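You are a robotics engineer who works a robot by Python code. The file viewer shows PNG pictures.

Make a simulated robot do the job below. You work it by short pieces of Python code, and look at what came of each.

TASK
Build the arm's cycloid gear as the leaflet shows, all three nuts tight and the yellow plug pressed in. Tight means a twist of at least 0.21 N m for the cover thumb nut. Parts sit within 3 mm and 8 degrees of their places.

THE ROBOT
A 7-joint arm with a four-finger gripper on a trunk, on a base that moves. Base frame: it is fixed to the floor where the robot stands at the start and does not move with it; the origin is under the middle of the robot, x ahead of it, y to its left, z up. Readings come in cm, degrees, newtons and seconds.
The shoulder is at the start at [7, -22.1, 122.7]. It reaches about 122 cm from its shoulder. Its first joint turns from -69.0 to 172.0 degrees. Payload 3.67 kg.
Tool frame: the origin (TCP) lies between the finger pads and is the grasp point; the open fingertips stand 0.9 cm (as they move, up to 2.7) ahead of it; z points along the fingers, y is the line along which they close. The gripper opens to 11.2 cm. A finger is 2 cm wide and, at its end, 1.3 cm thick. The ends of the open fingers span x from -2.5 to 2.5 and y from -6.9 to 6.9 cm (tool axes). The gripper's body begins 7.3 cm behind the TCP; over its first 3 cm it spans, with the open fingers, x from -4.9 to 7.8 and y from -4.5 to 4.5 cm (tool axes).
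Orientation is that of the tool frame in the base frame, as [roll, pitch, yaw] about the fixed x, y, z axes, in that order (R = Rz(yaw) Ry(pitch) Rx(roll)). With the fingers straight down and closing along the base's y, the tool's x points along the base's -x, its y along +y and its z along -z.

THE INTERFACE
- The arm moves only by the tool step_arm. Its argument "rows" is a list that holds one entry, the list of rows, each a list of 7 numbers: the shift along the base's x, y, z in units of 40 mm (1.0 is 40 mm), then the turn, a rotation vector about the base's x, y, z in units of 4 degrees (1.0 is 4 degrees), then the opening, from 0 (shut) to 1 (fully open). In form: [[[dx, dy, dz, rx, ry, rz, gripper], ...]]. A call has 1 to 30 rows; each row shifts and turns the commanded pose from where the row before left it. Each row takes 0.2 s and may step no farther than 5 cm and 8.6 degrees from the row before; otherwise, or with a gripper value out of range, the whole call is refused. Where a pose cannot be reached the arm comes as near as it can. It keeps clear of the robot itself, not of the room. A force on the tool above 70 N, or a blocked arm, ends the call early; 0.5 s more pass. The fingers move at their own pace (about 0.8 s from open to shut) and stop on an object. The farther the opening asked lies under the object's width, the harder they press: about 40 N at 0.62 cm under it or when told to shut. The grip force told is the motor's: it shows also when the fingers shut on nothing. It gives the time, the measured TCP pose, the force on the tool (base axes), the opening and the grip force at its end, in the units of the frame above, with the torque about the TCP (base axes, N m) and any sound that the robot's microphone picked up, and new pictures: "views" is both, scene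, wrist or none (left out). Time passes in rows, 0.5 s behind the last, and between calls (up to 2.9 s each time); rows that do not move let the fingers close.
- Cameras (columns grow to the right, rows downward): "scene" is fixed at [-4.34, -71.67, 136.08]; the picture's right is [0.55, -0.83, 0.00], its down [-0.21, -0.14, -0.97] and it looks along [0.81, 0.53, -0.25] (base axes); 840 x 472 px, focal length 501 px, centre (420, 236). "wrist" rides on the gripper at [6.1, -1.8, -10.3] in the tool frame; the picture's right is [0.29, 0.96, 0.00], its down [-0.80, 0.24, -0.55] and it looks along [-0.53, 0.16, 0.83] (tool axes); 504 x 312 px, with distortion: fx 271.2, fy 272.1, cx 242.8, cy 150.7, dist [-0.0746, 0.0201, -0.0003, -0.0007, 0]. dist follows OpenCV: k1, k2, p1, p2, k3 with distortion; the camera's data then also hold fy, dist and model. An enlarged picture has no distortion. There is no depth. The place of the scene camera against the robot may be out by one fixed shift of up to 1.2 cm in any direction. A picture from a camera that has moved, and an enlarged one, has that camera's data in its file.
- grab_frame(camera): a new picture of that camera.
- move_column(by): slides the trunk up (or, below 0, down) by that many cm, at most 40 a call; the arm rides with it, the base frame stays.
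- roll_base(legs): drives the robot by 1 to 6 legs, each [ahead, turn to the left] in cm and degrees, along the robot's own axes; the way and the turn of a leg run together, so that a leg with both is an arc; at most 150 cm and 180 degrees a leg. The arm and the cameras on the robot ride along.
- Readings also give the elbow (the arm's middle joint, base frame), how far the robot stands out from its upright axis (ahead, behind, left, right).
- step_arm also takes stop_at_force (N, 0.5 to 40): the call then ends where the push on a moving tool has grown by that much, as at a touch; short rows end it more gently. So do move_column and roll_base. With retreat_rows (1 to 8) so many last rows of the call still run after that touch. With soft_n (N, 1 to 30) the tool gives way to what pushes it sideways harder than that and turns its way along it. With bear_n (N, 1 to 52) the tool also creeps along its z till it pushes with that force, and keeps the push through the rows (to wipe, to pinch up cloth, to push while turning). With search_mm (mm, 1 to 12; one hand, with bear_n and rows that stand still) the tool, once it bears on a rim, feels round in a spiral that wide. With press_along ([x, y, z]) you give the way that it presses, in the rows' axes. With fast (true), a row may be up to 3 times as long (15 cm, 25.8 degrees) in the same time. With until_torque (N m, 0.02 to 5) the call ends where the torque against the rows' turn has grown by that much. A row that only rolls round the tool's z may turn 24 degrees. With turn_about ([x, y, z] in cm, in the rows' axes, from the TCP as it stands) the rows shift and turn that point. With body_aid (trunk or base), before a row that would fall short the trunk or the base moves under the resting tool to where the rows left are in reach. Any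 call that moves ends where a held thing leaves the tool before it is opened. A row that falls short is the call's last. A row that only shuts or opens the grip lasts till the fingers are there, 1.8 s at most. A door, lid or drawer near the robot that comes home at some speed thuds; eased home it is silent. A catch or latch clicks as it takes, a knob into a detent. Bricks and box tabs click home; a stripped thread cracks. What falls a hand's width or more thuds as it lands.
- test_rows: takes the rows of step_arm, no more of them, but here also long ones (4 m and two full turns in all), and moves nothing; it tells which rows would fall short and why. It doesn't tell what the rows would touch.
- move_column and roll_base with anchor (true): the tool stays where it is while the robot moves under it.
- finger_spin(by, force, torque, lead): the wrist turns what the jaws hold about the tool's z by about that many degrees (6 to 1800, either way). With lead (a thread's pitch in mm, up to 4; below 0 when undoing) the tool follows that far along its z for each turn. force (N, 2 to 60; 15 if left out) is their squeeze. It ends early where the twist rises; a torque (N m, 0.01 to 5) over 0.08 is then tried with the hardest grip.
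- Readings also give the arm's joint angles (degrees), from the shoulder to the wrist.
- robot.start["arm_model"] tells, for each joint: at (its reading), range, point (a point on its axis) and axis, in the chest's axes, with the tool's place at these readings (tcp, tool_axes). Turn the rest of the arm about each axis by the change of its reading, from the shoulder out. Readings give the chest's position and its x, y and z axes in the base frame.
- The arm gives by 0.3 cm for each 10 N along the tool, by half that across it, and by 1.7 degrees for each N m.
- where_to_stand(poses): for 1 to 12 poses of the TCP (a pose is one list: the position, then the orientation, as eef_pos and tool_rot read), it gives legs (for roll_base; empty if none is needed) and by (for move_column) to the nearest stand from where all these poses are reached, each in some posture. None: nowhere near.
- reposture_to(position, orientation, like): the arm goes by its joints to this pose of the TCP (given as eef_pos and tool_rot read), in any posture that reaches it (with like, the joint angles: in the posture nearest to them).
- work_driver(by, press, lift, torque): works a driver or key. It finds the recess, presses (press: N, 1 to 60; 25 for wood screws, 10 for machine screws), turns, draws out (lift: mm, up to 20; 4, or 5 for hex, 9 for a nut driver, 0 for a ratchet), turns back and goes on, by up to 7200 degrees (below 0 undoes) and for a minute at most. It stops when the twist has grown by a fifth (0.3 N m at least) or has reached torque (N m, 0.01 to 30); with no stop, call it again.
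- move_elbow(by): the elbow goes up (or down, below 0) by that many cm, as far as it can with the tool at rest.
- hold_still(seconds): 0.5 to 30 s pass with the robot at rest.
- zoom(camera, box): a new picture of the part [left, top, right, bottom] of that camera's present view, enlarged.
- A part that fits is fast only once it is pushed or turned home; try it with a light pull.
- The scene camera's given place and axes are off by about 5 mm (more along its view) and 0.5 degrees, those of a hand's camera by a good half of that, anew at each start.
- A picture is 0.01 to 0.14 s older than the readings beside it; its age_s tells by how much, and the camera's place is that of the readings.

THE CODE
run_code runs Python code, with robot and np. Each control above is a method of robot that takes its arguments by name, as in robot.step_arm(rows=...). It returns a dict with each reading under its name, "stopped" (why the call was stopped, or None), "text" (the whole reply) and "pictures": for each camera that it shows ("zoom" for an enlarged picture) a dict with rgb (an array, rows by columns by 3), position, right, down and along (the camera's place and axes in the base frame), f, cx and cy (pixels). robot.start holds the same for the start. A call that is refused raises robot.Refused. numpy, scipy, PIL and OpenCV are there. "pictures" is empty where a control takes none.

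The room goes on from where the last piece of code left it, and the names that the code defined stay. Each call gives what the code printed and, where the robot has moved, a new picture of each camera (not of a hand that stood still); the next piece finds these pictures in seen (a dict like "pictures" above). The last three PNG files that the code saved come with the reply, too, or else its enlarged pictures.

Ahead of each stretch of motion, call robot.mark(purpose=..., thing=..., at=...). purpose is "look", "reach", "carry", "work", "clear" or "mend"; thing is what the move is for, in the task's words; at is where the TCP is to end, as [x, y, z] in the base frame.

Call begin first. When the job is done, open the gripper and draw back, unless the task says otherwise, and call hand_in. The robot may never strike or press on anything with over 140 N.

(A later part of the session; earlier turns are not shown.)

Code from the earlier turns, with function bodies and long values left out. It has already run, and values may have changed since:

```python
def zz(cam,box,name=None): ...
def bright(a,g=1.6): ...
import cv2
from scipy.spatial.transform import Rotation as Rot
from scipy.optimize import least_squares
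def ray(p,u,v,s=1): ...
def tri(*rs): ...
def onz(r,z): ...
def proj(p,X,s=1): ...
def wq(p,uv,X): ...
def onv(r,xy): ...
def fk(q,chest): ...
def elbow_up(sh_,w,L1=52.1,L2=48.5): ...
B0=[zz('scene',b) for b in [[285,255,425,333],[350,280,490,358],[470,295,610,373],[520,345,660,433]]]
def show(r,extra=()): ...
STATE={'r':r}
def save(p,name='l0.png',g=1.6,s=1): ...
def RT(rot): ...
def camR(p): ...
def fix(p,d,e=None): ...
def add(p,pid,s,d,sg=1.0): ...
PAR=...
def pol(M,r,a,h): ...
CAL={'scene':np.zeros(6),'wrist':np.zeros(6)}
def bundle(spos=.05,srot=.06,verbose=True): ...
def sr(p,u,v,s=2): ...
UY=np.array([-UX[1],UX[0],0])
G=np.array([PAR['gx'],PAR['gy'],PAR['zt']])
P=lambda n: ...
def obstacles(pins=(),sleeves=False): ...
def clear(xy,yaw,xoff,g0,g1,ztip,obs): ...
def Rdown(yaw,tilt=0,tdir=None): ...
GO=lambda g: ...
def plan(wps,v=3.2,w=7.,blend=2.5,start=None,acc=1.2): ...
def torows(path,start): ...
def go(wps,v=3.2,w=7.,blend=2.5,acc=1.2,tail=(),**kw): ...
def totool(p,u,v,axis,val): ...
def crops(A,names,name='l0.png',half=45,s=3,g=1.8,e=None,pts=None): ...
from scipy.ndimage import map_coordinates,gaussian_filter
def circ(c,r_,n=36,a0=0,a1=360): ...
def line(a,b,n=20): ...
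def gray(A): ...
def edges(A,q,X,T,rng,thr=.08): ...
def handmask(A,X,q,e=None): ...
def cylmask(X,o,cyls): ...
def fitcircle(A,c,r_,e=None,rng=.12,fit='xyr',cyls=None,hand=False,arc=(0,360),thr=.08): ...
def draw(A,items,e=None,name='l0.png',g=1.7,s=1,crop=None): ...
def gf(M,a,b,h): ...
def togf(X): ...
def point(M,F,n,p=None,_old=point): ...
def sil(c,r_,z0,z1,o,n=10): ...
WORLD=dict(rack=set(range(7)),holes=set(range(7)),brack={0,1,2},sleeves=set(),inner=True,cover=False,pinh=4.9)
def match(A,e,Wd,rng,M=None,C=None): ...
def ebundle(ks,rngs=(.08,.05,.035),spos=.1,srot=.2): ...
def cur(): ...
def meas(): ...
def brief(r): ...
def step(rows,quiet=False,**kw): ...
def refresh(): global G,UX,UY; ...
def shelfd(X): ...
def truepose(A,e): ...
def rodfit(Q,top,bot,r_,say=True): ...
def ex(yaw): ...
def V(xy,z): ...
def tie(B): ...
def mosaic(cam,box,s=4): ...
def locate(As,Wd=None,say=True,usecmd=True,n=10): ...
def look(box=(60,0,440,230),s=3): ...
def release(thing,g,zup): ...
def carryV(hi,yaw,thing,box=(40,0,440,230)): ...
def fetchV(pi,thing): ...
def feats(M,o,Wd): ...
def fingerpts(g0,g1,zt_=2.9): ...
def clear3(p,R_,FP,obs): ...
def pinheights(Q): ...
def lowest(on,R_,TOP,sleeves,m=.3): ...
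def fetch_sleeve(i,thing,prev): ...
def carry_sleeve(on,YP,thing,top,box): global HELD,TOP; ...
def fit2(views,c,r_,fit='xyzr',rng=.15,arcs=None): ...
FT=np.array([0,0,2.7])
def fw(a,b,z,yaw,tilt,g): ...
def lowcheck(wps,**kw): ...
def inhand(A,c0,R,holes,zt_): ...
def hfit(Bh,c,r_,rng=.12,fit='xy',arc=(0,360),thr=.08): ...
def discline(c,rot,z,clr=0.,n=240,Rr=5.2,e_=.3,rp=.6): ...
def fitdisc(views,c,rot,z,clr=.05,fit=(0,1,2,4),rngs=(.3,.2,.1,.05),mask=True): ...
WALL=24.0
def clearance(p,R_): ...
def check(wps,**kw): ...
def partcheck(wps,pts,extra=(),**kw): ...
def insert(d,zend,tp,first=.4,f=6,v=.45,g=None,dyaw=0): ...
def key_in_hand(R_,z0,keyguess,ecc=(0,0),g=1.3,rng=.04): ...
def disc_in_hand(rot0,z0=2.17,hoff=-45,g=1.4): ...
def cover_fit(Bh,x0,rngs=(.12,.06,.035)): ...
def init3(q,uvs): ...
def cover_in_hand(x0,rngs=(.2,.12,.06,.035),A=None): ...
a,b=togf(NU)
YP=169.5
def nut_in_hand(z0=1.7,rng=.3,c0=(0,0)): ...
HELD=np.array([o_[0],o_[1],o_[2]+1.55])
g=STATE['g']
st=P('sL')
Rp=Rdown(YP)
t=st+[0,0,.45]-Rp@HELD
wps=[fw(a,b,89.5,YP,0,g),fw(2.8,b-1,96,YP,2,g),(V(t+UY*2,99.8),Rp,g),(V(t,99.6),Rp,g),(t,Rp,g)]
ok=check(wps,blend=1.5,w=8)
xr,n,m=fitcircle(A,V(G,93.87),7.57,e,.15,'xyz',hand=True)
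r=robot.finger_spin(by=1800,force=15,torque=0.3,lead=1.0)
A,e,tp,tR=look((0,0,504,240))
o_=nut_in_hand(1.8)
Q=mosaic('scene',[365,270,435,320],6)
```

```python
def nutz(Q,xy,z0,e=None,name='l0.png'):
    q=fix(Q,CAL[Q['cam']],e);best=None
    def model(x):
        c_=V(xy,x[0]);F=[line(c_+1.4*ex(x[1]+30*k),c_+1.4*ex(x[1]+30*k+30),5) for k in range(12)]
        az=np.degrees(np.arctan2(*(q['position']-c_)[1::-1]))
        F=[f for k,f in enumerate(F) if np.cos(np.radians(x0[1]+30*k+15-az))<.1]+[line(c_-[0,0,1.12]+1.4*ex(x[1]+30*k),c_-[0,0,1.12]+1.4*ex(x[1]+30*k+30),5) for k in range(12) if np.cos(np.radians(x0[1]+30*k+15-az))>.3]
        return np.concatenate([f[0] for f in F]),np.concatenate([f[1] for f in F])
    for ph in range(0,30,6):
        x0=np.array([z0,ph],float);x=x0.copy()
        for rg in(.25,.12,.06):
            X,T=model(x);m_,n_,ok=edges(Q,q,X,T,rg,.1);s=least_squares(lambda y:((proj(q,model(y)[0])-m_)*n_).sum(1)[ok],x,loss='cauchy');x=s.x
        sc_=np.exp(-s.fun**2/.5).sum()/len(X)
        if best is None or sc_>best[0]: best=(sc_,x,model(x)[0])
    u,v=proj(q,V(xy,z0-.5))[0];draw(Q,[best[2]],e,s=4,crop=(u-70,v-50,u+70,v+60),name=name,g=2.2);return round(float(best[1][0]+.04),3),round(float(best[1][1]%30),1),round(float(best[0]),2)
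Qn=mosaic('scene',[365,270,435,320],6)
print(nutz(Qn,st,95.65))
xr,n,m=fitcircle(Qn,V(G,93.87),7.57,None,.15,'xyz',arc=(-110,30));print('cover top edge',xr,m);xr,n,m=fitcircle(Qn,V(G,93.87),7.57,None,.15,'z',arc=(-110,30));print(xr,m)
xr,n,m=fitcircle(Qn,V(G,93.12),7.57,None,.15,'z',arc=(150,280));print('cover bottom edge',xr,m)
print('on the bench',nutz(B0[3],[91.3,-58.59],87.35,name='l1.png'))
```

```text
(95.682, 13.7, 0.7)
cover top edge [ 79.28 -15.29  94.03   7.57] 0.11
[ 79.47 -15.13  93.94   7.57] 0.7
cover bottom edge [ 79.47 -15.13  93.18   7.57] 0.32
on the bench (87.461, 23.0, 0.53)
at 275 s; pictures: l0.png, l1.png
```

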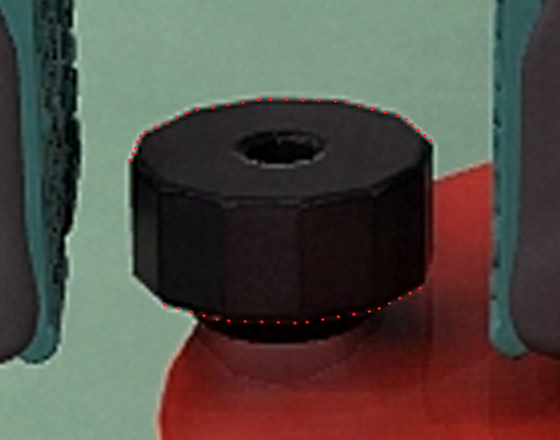

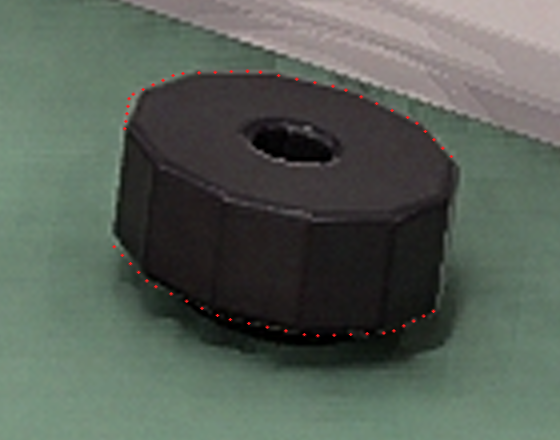

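```python
import inspect
print(STATE['cmd'] if 'cmd' in STATE else None, STATE['g'])
r=STATE['r']
for k,v in r.items():
    if k not in ('pictures','text'): print(k,v)
a=robot.grab_frame(camera='scene'); b=robot.grab_frame(camera='wrist')
from PIL import Image
Image.fromarray(a['pictures']['scene']['rgb']).save('/tmp/s.png')
Image.fromarray(b['pictures']['wrist']['rgb']).resize((1008,624)).save('/tmp/w.png')
```

```text
(array([77.33, -8.67, 97.55]), array([[ 0.82,  0.58, -0.  ],
       [ 0.58, -0.82, -0.  ],
       [-0.01, -0.  , -1.  ]])) 0.3470483005366726
stopped None
clock 275.4
eef_pos [77.33, -8.67, 97.55]
tool_rot [-180.0, 0.3, 35.4]
force [-0.3, -0.3, 0.2]
mean force [-0.22, 0.06, -0.38]
ft_torque [-0.01, -0.04, 0.0]
finger_gap 3.88
grip_force 0.1
joint angles [169.6, 5.9, 21.9, 91.1, -9.3, -81.7, 166.6]
elbow [32.54, -26.41, 123.4]
trunk travel left (down, up) [-17.7, 66.3]
robot x, y, heading [13.0, -0.14, -0.5]
stands out [70.4, 28.0, 30.0, 34.0]
chest position [13.0, 0.02, 72.87]
chest axes [[1.0, -0.0015, -0.0002], [0.0015, 1.0, 0.0003], [0.0002, -0.0003, 1.0]]
fingers rolled 517.0
strokes 10
at 275 s; pictures: s.png, w.png
```

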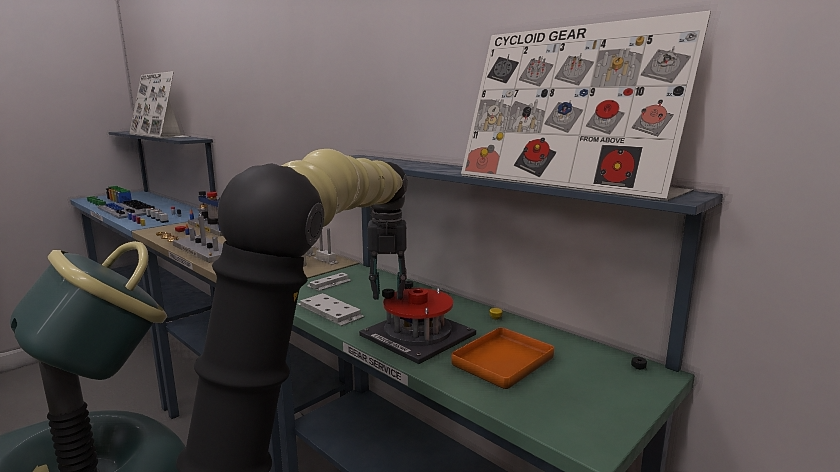

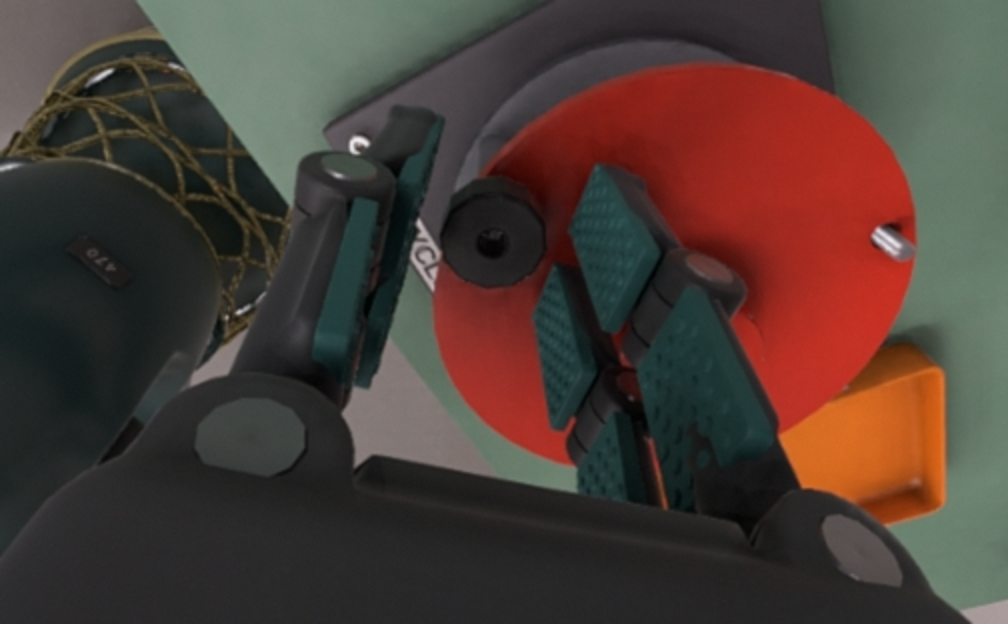

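```python
def show(r):
    print(r['text'])
robot.mark(purpose='work',thing='cover thumb nut 1',at=[77.2,-8.8,97.4])
r=robot.finger_spin(by=1800,force=15,torque=0.3,lead=1.0)
STATE['r']=r;STATE['cmd']=meas();STATE['g']=GO(r['finger_gap'])
show(r)
print(robot.start['arm_model'])
```

```text
clock: 336.4
eef_pos: [77.54, -8.72, 97.34]
tool_rot: [-179.6, 0.8, 27.9]
force: [0.0, -0.4, -0.8]
mean force: [-0.77, -0.07, -0.3]
ft_torque: [-0.02, -0.03, 0.0]
finger_gap: 3.88
grip_force: 0.1
joint angles: [169.6, 4.6, 20.5, 90.8, -7.7, -81.9, 172.7]
elbow: [32.6, -25.25, 123.11]
trunk travel left (down, up): [-17.6, 66.4]
robot x, y, heading: [13.0, -0.14, -0.5]
stands out: [71.6, 28.0, 30.0, 32.6]
chest position: [13.0, 0.03, 72.87]
chest axes: [[1.0, -0.0015, -0.0001], [0.0015, 1.0, 0.0002], [0.0001, -0.0002, 1.0]]
fingers rolled: 379.0
strokes: 9
{'at': [156.65, -3.71, 26.34, 108.94, -9.37, -48.84, 31.9], 'range': [[-66.0, 170.0], [-23.0, 147.0], [-147.0, 147.0], [2.0, 144.0], [-164.0, 164.0], [-115.0, 115.0], [-172.0, 172.0]], 'point': [[6.98, -13.6, 0.01], [6.98, -22.13, 0.01], [13.15, -21.11, 14.31], [30.51, -17.13, 46.26], [42.65, -10.27, 38.87], [63.52, 2.71, 17.38], [63.52, 2.71, 11.88]], 'axis': [[0.0, -1.0, 0.0002], [0.9182, -0.0001, -0.3962], [0.3953, 0.0649, 0.9162], [-0.4304, 0.8943, 0.1223], [0.6392, 0.3977, -0.6582], [0.5284, -0.849, 0.0002], [0.0001, -0.0002, -1.0]], 'slides': [False, False, False, False, False, False, False], 'tcp': [63.52, 2.7, -4.77], 'tool_axes': [[-1.0, -0.0001, -0.0001], [-0.0001, 1.0, -0.0002], [0.0001, -0.0002, -1.0]]}
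at 336 s; pictures: scene, wrist
```

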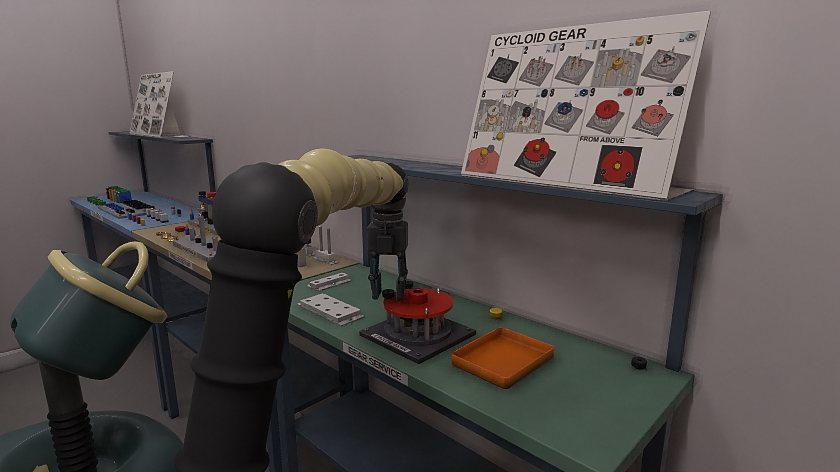

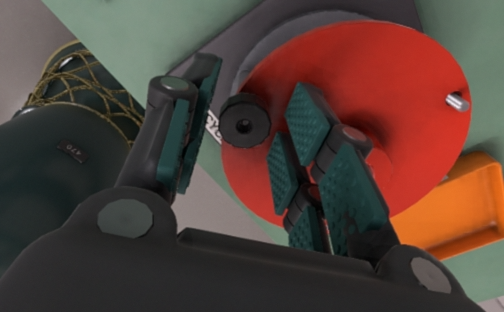

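```python
Q=mosaic('scene',[365,270,435,320],6)
print(nutz(Q,P('sL')[:2],95.6))
print(P('sL'),P('sB'),P('sR'))
W=mosaic('wrist',[180,60,320,170],6)
save(W,'l1.png') if 'save' in globals() else None
```

```text
(95.584, 24.4, 0.68)
[77.23 -8.81 95.02] [ 86.06 -16.35  95.02] [ 75.12 -20.23  95.02]
at 336 s; pictures: l0.png, l1.png
```

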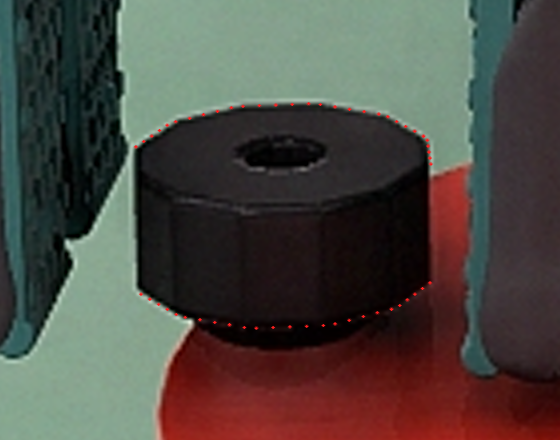

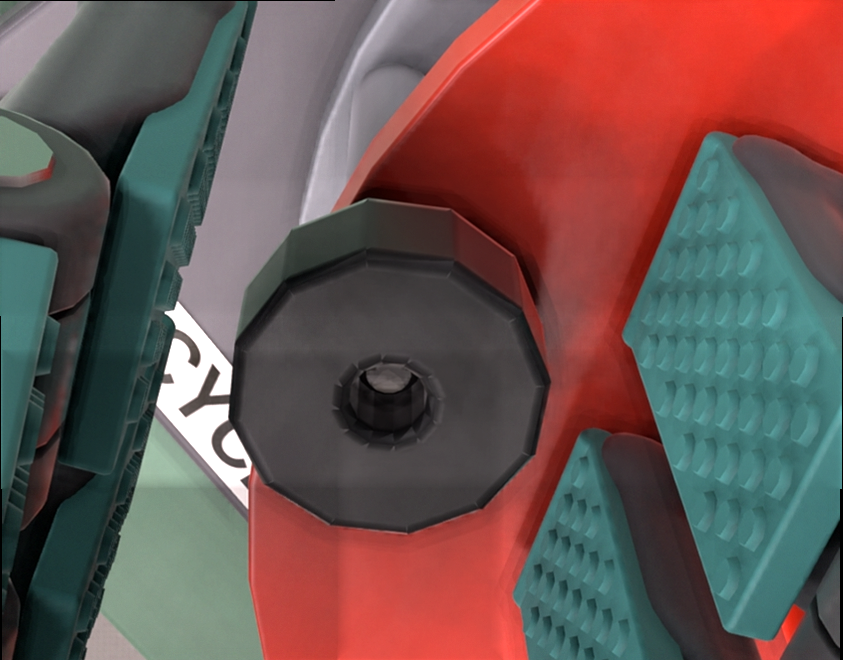

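```python
k=nut_in_hand(1.7)
p,R_=meas();print(p,R_,p+R_@k)
```

```text
hole [-0.37 -0.07  1.76] knob [-0.43 -0.01  1.85] phase 24.1 score 40
[77.54 -8.72 97.34] [[ 0.88  0.47 -0.02]
 [ 0.47 -0.88 -0.  ]
 [-0.01 -0.01 -1.  ]] [77.13 -8.91 95.49]
at 336 s; pictures: l0.png
```

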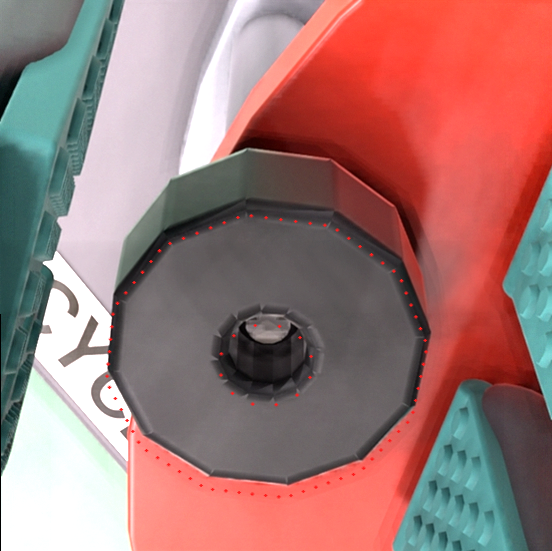

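```python
def rollrows(deg,rate,g,ease=True):
    """pure rolls about the commanded tool z; deg>0 = clockwise seen from above"""
    z=cur()[1][:,2];n=1
    while True:
        s=np.array([min(rate,rate*.5*(i+1),rate*.5*(n-i)) if ease else rate for i in range(n)],float)
        if s.sum()>=abs(deg): break
        n+=1
    s*=deg/s.sum();return [[0,0,0]+[float(x) for x in z*a/4]+[g] for a in s]
robot.mark(purpose='work',thing='cover thumb nut 1',at=[77.28,-8.82,97.35])
p,R_=cur();g=STATE['g']
R1=Rdown(27.9+7.5);rows=torows([(np.array([77.28,-8.82,97.35]),R1,g)],(p,R_))
STATE['cmd']=(np.array([77.28,-8.82,97.35]),R1);rb=rollrows(-200,23,g);STATE['cmd']=(p,R_)
print(robot.test_rows(rows=[rows+rb])['text'])
r=step(rows+rb)
k=nut_in_hand(1.75)
```

```text
every row is in reach
t 339.0 pos [77.17, -8.84, 97.13] rot [-179.9, 0.0, -125.0] F [-0.2, -0.6, -0.7] T [-0.04, 0.0, -0.01] gap 3.88 gf 0.0 el [48.77, -46.09, 109.12] q [142.9, 31.3, 70.3, 91.9, -46.0, -99.4, 1.2] 
hole [-0.33  0.01  1.81] knob [-0.2  -0.09  1.71] phase 27.0 score 59
at 339 s; pictures: scene, wrist, l0.png
```

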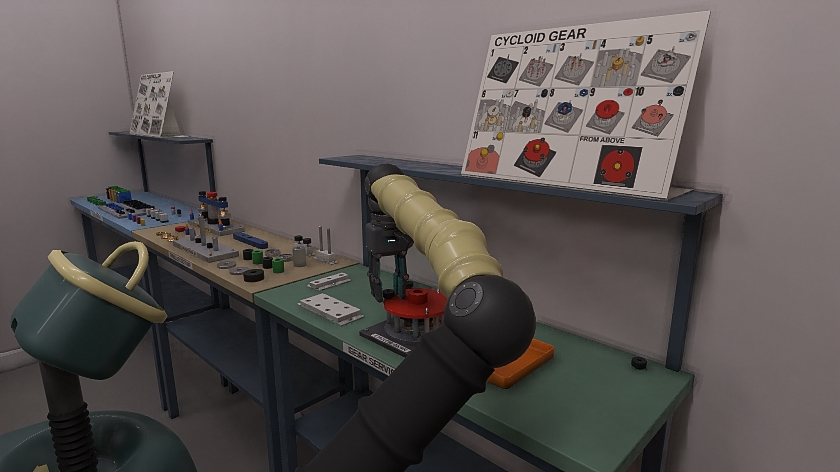

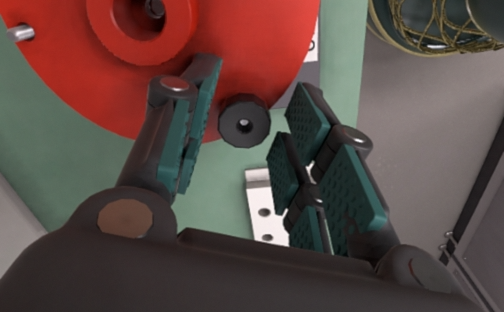

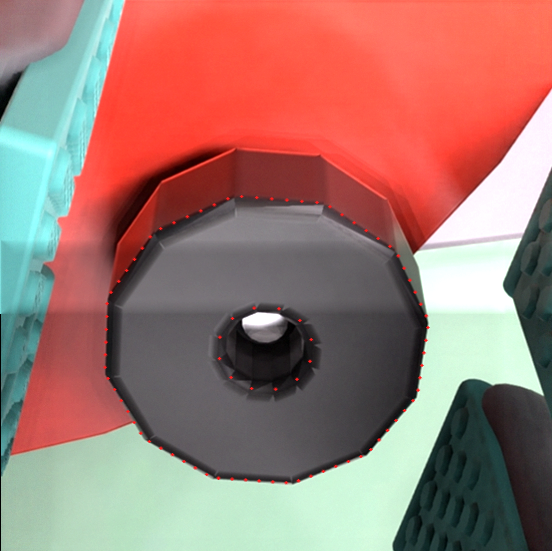

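```python
g=GO(2.42)
r=step([[0.15/4,0.08/4,0,0,0,0,GO(3.0)],[0,0,0,0,0,0,g]])
r=step(rollrows(190,8,g),until_torque=0.08)
```

```text
t 339.5 pos [77.36, -8.74, 97.26] rot [-179.9, -0.1, -125.0] F [-1.6, -3.2, 0.8] T [-0.07, -0.03, -0.03] gap 2.55 gf 10.5 el [48.65, -46.1, 108.83] q [142.9, 31.1, 70.2, 91.5, -45.9, -99.5, 1.0] 
t 344.8 pos [77.3, -8.69, 97.08] rot [180.0, -0.2, 45.0] F [2.4, -2.3, 0.1] T [-0.02, -0.04, 0.04] gap 2.55 gf 6.2 el [33.47, -28.64, 122.9] q [168.5, 8.7, 25.2, 91.7, -12.8, -81.4, 160.4]
at 345 s; pictures: scene, wrist
```

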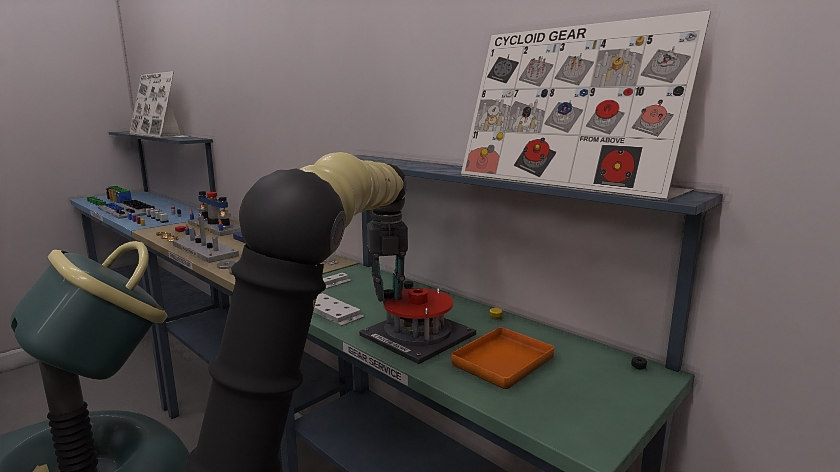

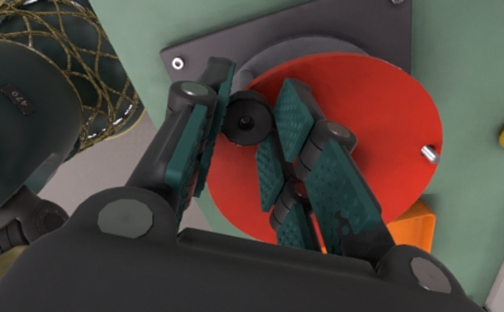

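```python
k=nut_in_hand(1.6)
import shutil;shutil.copy('l0.png','l2.png') if False else None
Q=mosaic('scene',[365,270,435,320],6)
print(nutz(Q,P('sL')[:2],95.55,name='l1.png'))
```

```text
hole [-0.16 -0.09  1.66] knob [-0.07 -0.11  1.48] phase 5.5 score 42
(95.537, 21.0, 0.47)
at 345 s; pictures: l0.png, l1.png
```

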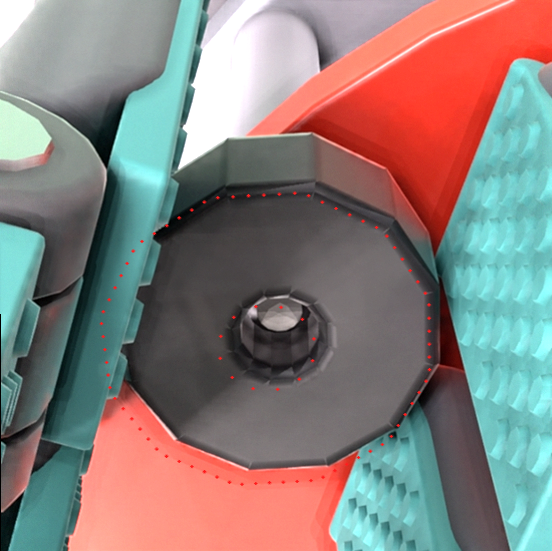

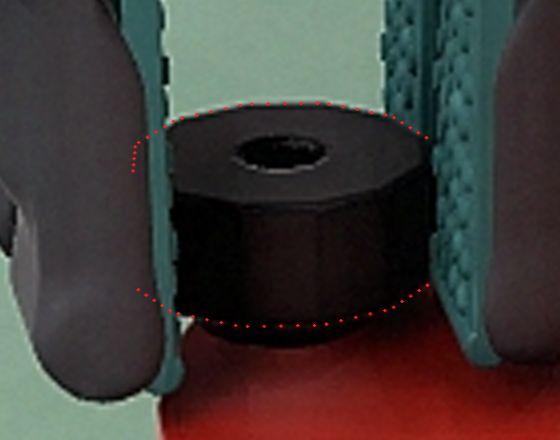

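```python
g=GO(1.9)
print(robot.test_rows(rows=[rollrows(16,2,g,False)])['text'])
r=step([[0,0,0,0,0,0,g]])
r=step(rollrows(16,2,g,False),until_torque=0.26)
```

```text
every row is in reach
t 345.8 pos [77.3, -8.69, 97.07] rot [179.8, 0.0, 44.8] F [2.2, -2.1, -0.2] T [-0.06, -0.01, 0.09] gap 2.55 gf 37.1 el [33.7, -28.65, 122.77] q [168.6, 8.6, 25.1, 91.8, -12.8, -81.4, 160.5] 
   > mean force: [2.06, -1.99, 0.94]
t 347.7 pos [77.33, -8.69, 97.07] rot [-179.9, 0.6, 29.6] F [-1.5, -3.9, 0.0] T [-0.13, -0.1, 0.26] gap 2.55 gf 37.0 el [32.5, -25.53, 123.24] q [169.7, 5.3, 21.3, 91.3, -8.8, -81.5, 171.9]
at 348 s; pictures: scene, wrist
```

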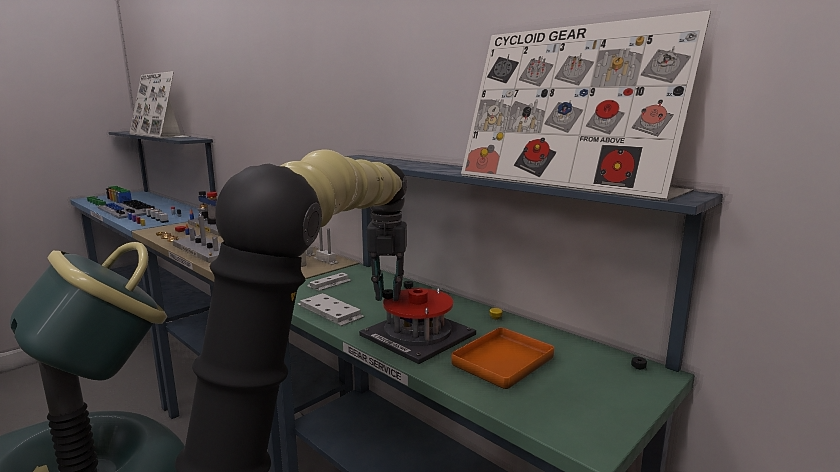

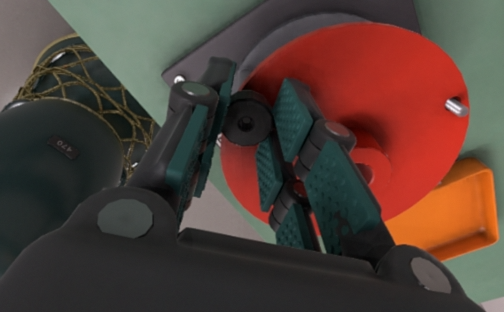

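```python
print(robot.test_rows(rows=[rollrows(8,2,g,False)])['text'])
print(robot.test_rows(rows=[rollrows(16,2,g,False)])['text'])
print(cur())
```

```text
every row is in reach
every row is in reach
(array([77.43, -8.74, 97.35]), array([[ 0.87,  0.49,  0.  ],
       [ 0.49, -0.87, -0.  ],
       [ 0.  ,  0.  , -1.  ]]))
at 348 s; pictures: scene, wrist
```

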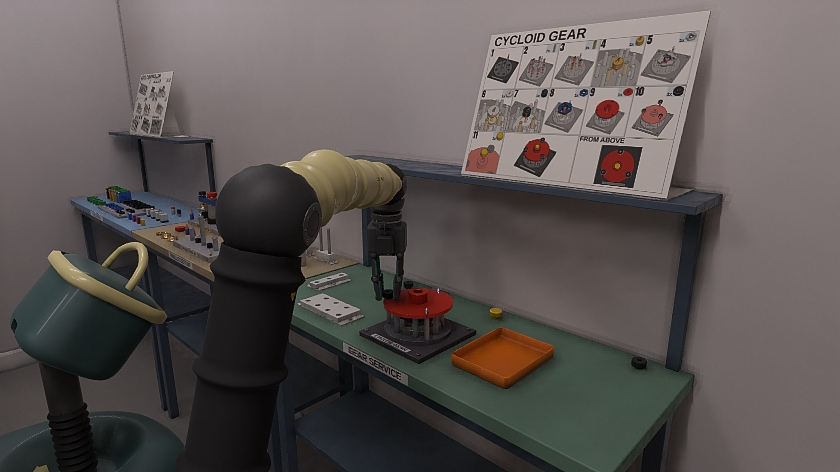

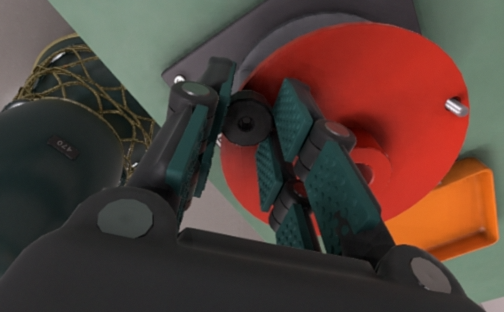

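```python
r=step(rollrows(7,1.75,g,False),until_torque=0.1)
```

```text
t 348.7 pos [77.43, -8.72, 97.29] rot [-179.3, 1.7, 26.7] F [-20.2, -2.7, 0.7] T [-0.07, 0.53, 0.29] gap 2.55 gf 37.1 el [32.74, -24.12, 123.23] q [169.6, 3.4, 19.1, 90.5, -6.2, -82.5, 172.6]
at 349 s; pictures: scene, wrist
```

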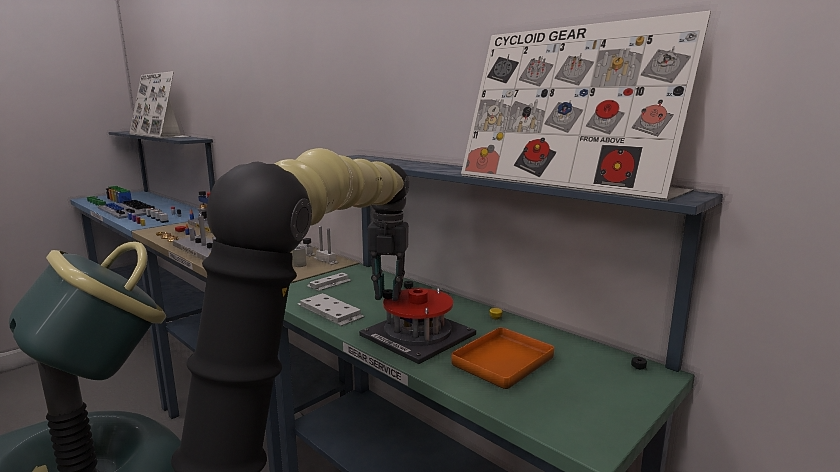

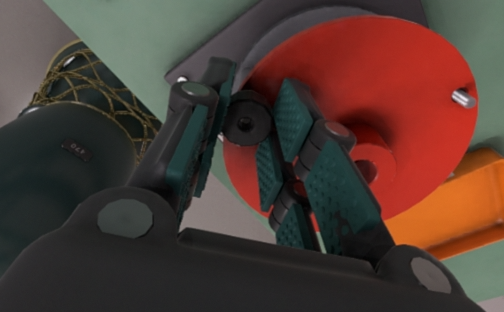

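```python
print(FT,WALL)
print(CAL)
Q=mosaic('scene',[350,140,440,230],6)
p,R_=meas();w=p-R_[:,2]*22.15;q=fix(Q,CAL['scene'])
d=w-q['position'];d/=np.linalg.norm(d);u=np.cross(d,[0,0,1]);u/=np.linalg.norm(u);v_=np.cross(u,d)
C=np.array([w+4.5*(np.cos(t)*u+np.sin(t)*v_) for t in np.linspace(0,6.28,60)])
E=np.array([V(gf(PAR,9.85,b,0),z) for b in np.linspace(-10,40,100) for z in(118.85,120.2)])
draw(Q,[C,E],g=2.2,s=1.5)
```

```text
[0.  0.  2.7] 24.0
{'scene': array([-0.19,  0.71, -0.26, -0.21, -0.06,  0.06]), 'wrist': array([-0.26, -0.12, -0.18,  0.03, -0.19, -0.19]), 'raw': array([0., 0., 0., 0., 0., 0.])}
at 349 s; pictures: l0.png
```

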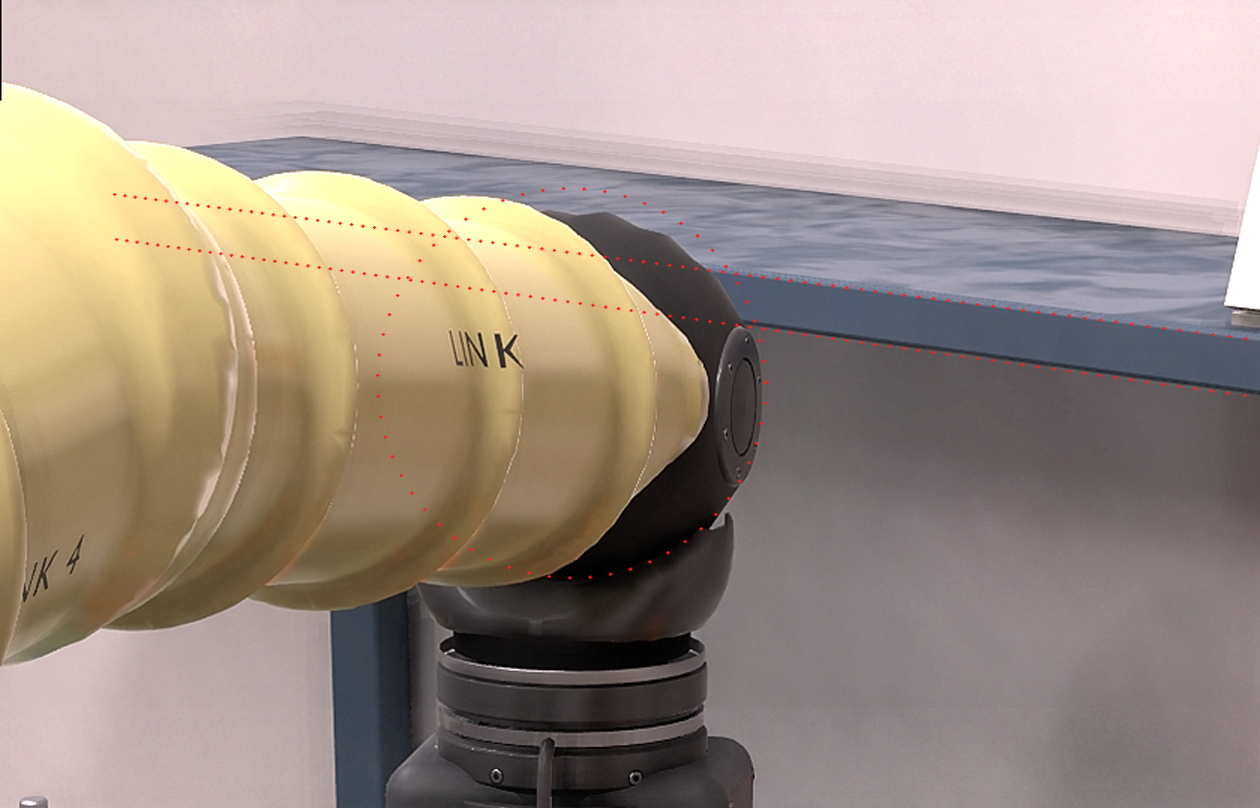

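```python
N2=np.array([102.65,3.65,86.84]);print(togf(N2))
KT=np.array([1.3,0,2.34]);RG=Rdown(169.5,15);pg=N2-RG@KT;print(pg,togf(pg+RG@FT),(pg+RG@FT)[2],clearance(pg,RG))
c,Rc=cur();g=GO(4.2);g0=STATE['g'];STATE['g']=g
wp=[(c+[0,0,3.3],Rdown(45),g),(V(gf(PAR,0.,17,0),100),Rdown(130,14),g),fw(13.,22.3,93.,169.5,28,g),fw(18.6,22.7,89.3,169.5,19,g)]
check(wp,v=3.2,w=8.2);lowcheck(wp,v=3.2,w=8.2);STATE['g']=g0
```

```text
[19.38 22.68]
[103.29   3.53  89.44] [20.73 22.68] 86.82873144556045 (np.float64(3.418011771156211), np.float64(13.462620355090337), np.float64(1.125517580281386))
rows 24 clearance wrist/body/wall [1.11 6.03 4.02] every row is in reach
(-3.2 5.9 94.7|8.4) (-3.2 5.9 95.4|8.4) (-3.2 5.9 96.6|7.8) (-3.1 6.1 97.5|7.4) (-2.8 6.9 97.6|7.5) (-2.5 7.9 97.4|7.8) (-2.1 8.9 97.3|8.3) (-1.7 9.9 97.1|8.9) (-1.4 11.0 97.0|8.7) (-1.0 12.0 96.8|8.2) (-0.7 13.1 96.7|7.9) (-0.3 14.1 96.5|7.6) (0.1 15.2 96.4|7.5) (0.4 16.3 96.3|7.4) (1.5 17.3 95.8|7.0) (3.8 18.3 94.9|6.3) (6.2 19.3 94.0|6.0) (8.5 20.3 93.2|6.3) (10.9 21.4 92.3|5.5) (13.4 22.2 91.4|4.4) (15.6 22.5 90.1|1.9) (17.3 22.6 89.1|1.1) (18.3 22.7 88.5|1.3) (18.6 22.7 88.3|1.5)
at 349 s; pictures: scene, wrist
```

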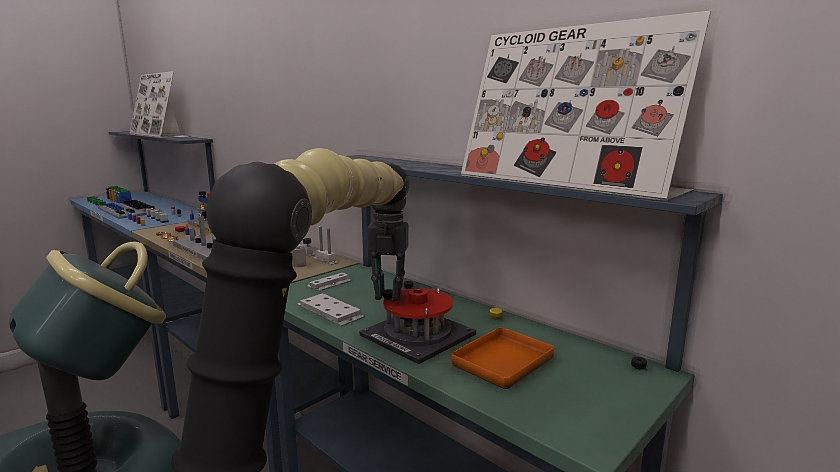

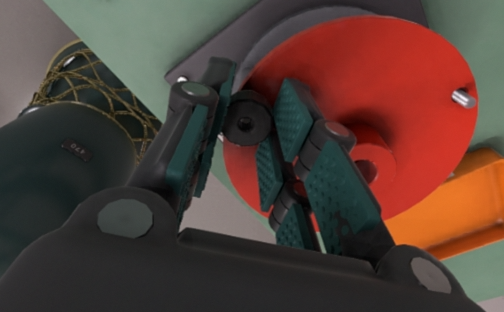

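```python
release('cover thumb nut 1',4.2,100.6)
brief(STATE['r'])
robot.mark(purpose='reach',thing='cover thumb nut 2',at=[float(x) for x in pg])
r=go(wp,v=3.2,w=8.2)
print(cur()[0],Rot.from_matrix(cur()[1]).as_euler('xyz',degrees=True))
A=mosaic('wrist',[100,20,400,220],3);save(A,'l0.png')
```

```text
t 350.5 pos [77.44, -8.75, 97.27] rot [-179.3, 1.7, 26.6] F [-0.9, 0.1, 0.4] T [-0.05, 0.01, -0.02] gap 4.14 gf 0.0 el [32.76, -24.09, 123.27] q [169.7, 3.4, 19.0, 90.6, -6.1, -82.5, 172.5] 
   > mean force: [-0.36, 0.27, 0.12]
t 355.9 pos [101.21, 4.08, 91.7] rot [-178.5, 19.3, 173.2] F [1.0, 0.4, -0.2] T [0.03, -0.01, 0.03] gap 4.14 gf 0.1 el [56.61, -24.36, 110.27] q [138.3, 5.5, 50.8, 64.4, -49.7, -77.7, 49.7] 
[101.02   3.97  91.85] [179.99  19.   169.5 ]
at 356 s; pictures: scene, wrist, l0.png
```

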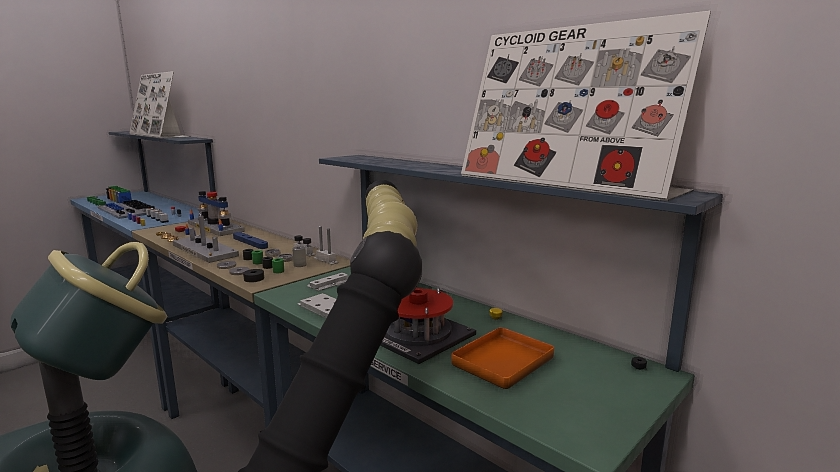

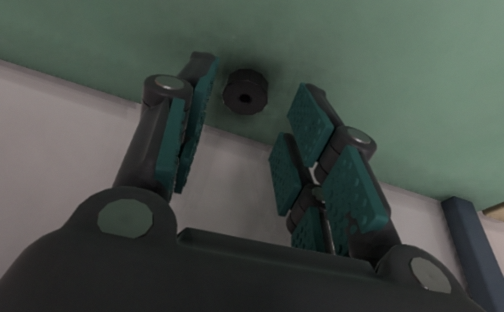

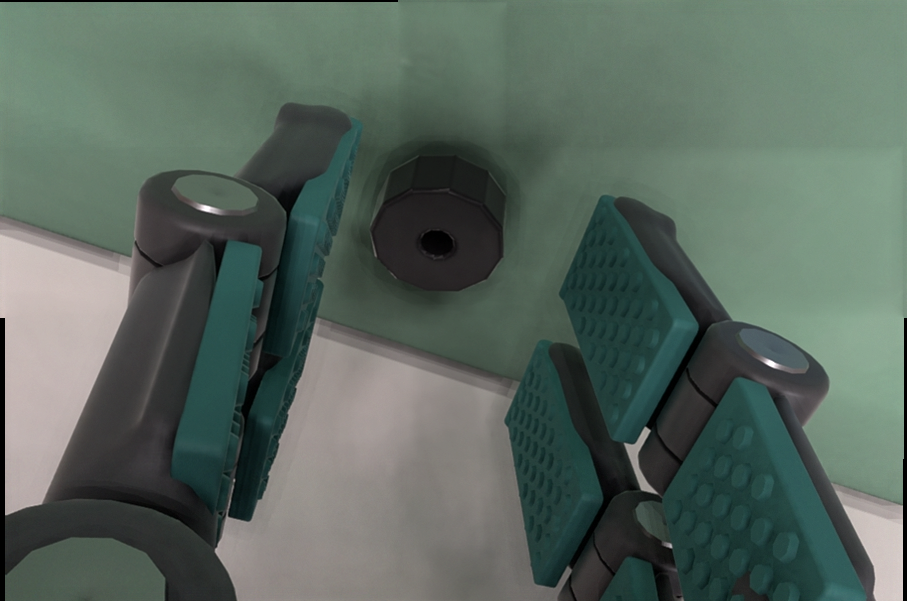

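```python
STATE['cmd']=meas()
def nutmodel(x,cam,Rn=np.eye(3),ph0=None):
    """x: top centre (3), phase, tilt x, tilt y (deg)"""
    Rt=Rot.from_rotvec(np.radians([x[4],x[5],0])).as_matrix()@Rn
    ph0=x[3] if ph0 is None else ph0
    d=Rn.T@(cam-x[:3]);az=np.degrees(np.arctan2(d[1],d[0]));dist=np.hypot(*d[:2])
    F=[]
    for k in range(12):
        a,b=1.4*ex(x[3]+30*k),1.4*ex(x[3]+30*k+30);face=np.cos(np.radians(ph0+30*k+15-az))*dist>1.6
        F.append(line(a-[0,0,.06],b-[0,0,.06],6))
        if face: F.append(line(a-[0,0,1.1],b-[0,0,1.1],5))
    return np.concatenate([f[0] for f in F])@Rt.T+x[:3],np.concatenate([f[1] for f in F])@Rt.T
def nutfit(A,c0,Rn=np.eye(3),zsd=.1,tsd=.01,srch=.4,name='l0.png',mask=True,e=None):
    q=fix(A,CAL[A['cam']],e);cam=q['position'];Gm=gray(A);gm=np.hypot(*[np.linalg.norm(np.gradient(Gm,axis=k),axis=-1) for k in(0,1)]);gm=cv2.GaussianBlur(np.minimum(gm,np.percentile(gm,97)),(0,0),2)
    C=[]
    for ph in range(0,30,6):
        X0,_=nutmodel(np.r_[c0,ph,0,0],cam,Rn)
        for dx in np.arange(-srch,srch+.01,.04):
            for dy in np.arange(-srch,srch+.01,.04):
                uv=proj(q,X0+[dx,dy,0]);C.append((map_coordinates(gm,[uv[:,1],uv[:,0]],order=1).mean(),dx,dy,ph))
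    C.sort(reverse=True);best=None
    for s_,dx,dy,ph in C[:40:4]:
        x=np.r_[np.array(c0)+[dx,dy,0],ph,0,0].astype(float);x0=x.copy()
        def mod(y):
            # keep the choice of faces fixed
            Rt=Rot.from_rotvec(np.radians([y[4],y[5],0])).as_matrix()@Rn@Rot.from_euler('z',y[3]-x0[3],degrees=True).as_matrix()
            return L@Rt.T+y[:3],LT@Rt.T
        L,LT=nutmodel(x0,cam,Rn);L=(L-x0[:3])@Rn;LT=LT@Rn
        for rg in(.07,.045,.03):
            X,T=mod(x);m_,n_,ok=edges(A,q,X,T,rg,.03)
            s=least_squares(lambda y:np.r_[((proj(q,mod(y)[0])-m_)*n_).sum(1)[ok]*1100/A['f'],(y[2]-c0[2])/zsd,y[4]/tsd,y[5]/tsd],x,loss='cauchy');x=s.x
        sc_=np.exp(-s.fun[:-3]**2/1.).sum()/len(X)
        if best is None or sc_>best[0]: best=(sc_,x,mod(x)[0])
    x=best[1];print('nut top',x[:3],'phase %.1f tilt %.1f %.1f score %.2f'%(x[3]%30,x[4],x[5],best[0]))
    if name: draw(A,[best[2],circ(x[:3],.42,14)[0]],e,g=2.4,name=name)
    return x
A=mosaic('wrist',[200,50,292,135],6)
x=nutfit(A,[102.65,3.65,87.4]);tp,tR=truepose(A,np.zeros(6));print(tp,meas()[0],'in tool',tR.T@(x[:3]-tp))
B=mosaic('wrist',[0,40,200,150],3);q=fix(B,CAL['wrist'])
draw(B,[np.array([V(gf(PAR,24,b,0),85.79) for b in np.linspace(-10,40,150)])],name='l1.png',s=1.5)
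```

```text
nut top [102.77   3.5   87.45] phase 27.8 tilt -0.0 -0.0 score 0.66
[101.22   3.92  91.86] [101.21   4.08  91.7 ] in tool [-0.02 -0.11  4.69]
at 356 s; pictures: l0.png, l1.png
```

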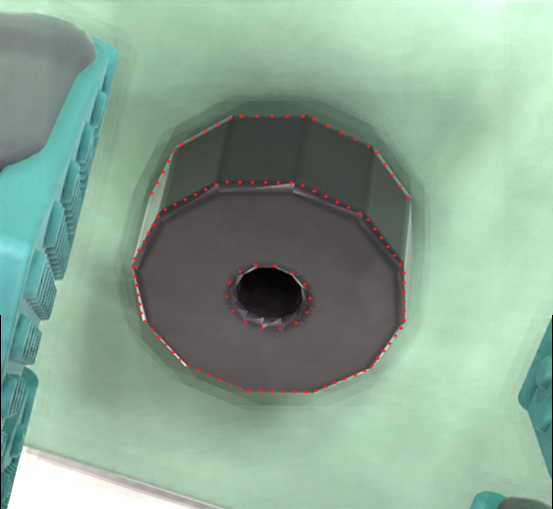

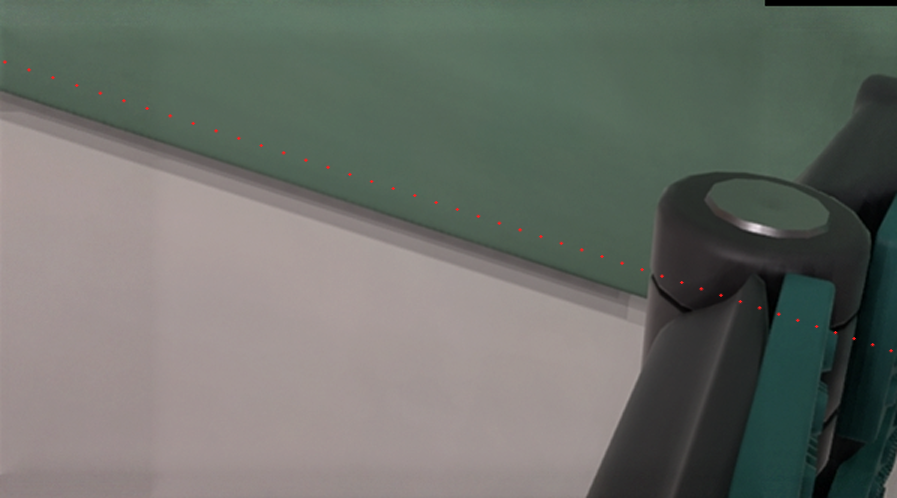

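```python
K=x[:3]-[0,0,.57];KT=np.array([1.3,0,2.4]);off=cur()[0]-tp
pg=K-RG@KT+off;print(pg,off)
wp=[(pg-RG[:,2]*1.2,RG,GO(4.0)),(pg,RG,GO(3.6))]
lowcheck(wp,v=.6,acc=.5,blend=.6)
robot.mark(purpose='reach',thing='cover thumb nut 2',at=[float(v_) for v_ in pg])
r=go(wp,v=.6,acc=.5,blend=.6,stop_at_force=8)
A=mosaic('wrist',[200,40,292,135],6)
x2=nutfit(A,x[:3],srch=.3);tp,tR=truepose(A,np.zeros(6));print(tp,meas()[0],'knob in tool',tR.T@(x2[:3]-[0,0,.57]-tp))
```

```text
[103.38   3.54  89.37] [-0.01  0.16 -0.16]
(19.0 22.8 87.9|1.7) (19.4 22.8 87.7|1.9) (19.8 22.8 87.5|2.0) (20.2 22.7 87.3|1.8) (20.5 22.7 87.0|1.4) (20.7 22.7 86.5|1.2) (20.8 22.7 86.1|1.1) (20.8 22.7 85.9|1.0) 
t 358.0 pos [103.58, 3.62, 89.38] rot [179.9, 15.2, 169.7] F [-0.9, -0.1, -0.5] T [0.0, -0.02, -0.02] gap 3.66 gf 0.1 el [58.79, -23.39, 107.8] q [134.6, 4.2, 50.2, 58.9, -46.9, -80.2, 49.4] 
nut top [102.69   3.34  87.21] phase 29.4 tilt 0.0 0.0 score 0.64
[103.37   3.38  89.39] [103.58   3.62  89.38] knob in tool [ 1.35 -0.16  2.48]
at 358 s; pictures: scene, wrist, l0.png
```

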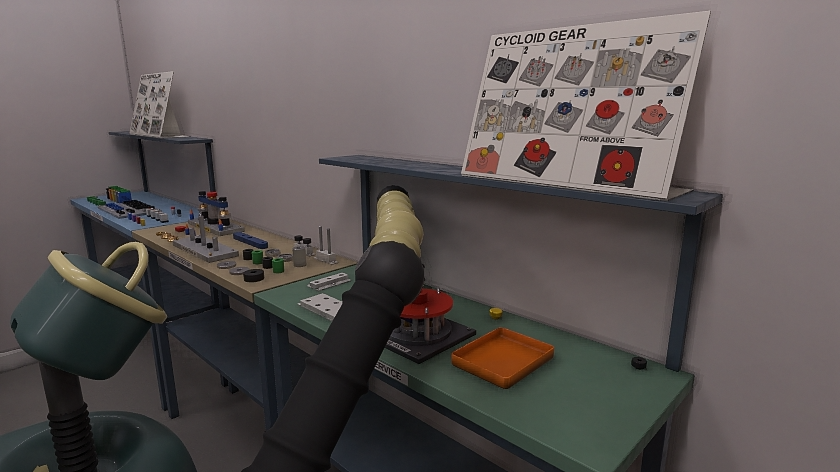

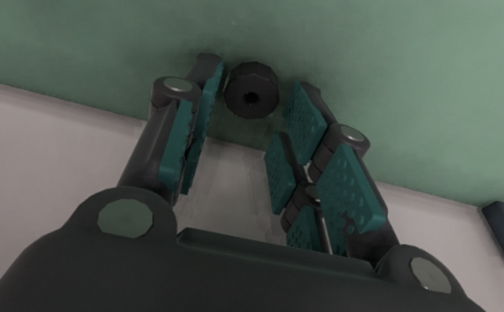

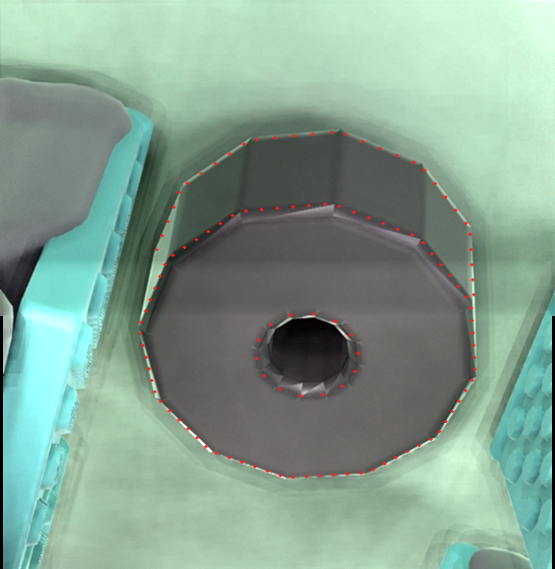

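```python
d=RG@np.array([0,-.15,.1])
r=step([[*(d/4),0,0,0,GO(3.1)],[0,0,0,0,0,0,GO(2.2)]])
A=mosaic('wrist',[200,40,292,135],6)
x3=nutfit(A,x2[:3],srch=.3,zsd=.2,tsd=5);tp,tR=truepose(A,np.zeros(6));print(tp,meas()[0],'top in tool',tR.T@(x3[:3]-tp),'axis in tool',tR.T@Rot.from_rotvec(np.radians([x3[4],x3[5],0])).as_matrix()[:,2])
```

```text
t 358.6 pos [103.55, 3.43, 89.41] rot [-180.0, 15.2, 169.7] F [-0.3, 0.7, 0.3] T [-0.02, 0.02, 0.0] gap 2.76 gf 29.7 el [59.15, -23.36, 107.56] q [134.6, 4.4, 50.1, 59.1, -46.9, -80.1, 49.4] 
nut top [102.71   3.47  87.31] phase 29.2 tilt -0.2 -0.7 score 0.69
[103.35   3.35  89.4 ] [103.55   3.43  89.41] top in tool [1.18 0.01 1.84] axis in tool [-0.25 -0.   -0.97]
at 359 s; pictures: scene, wrist, l0.png
```

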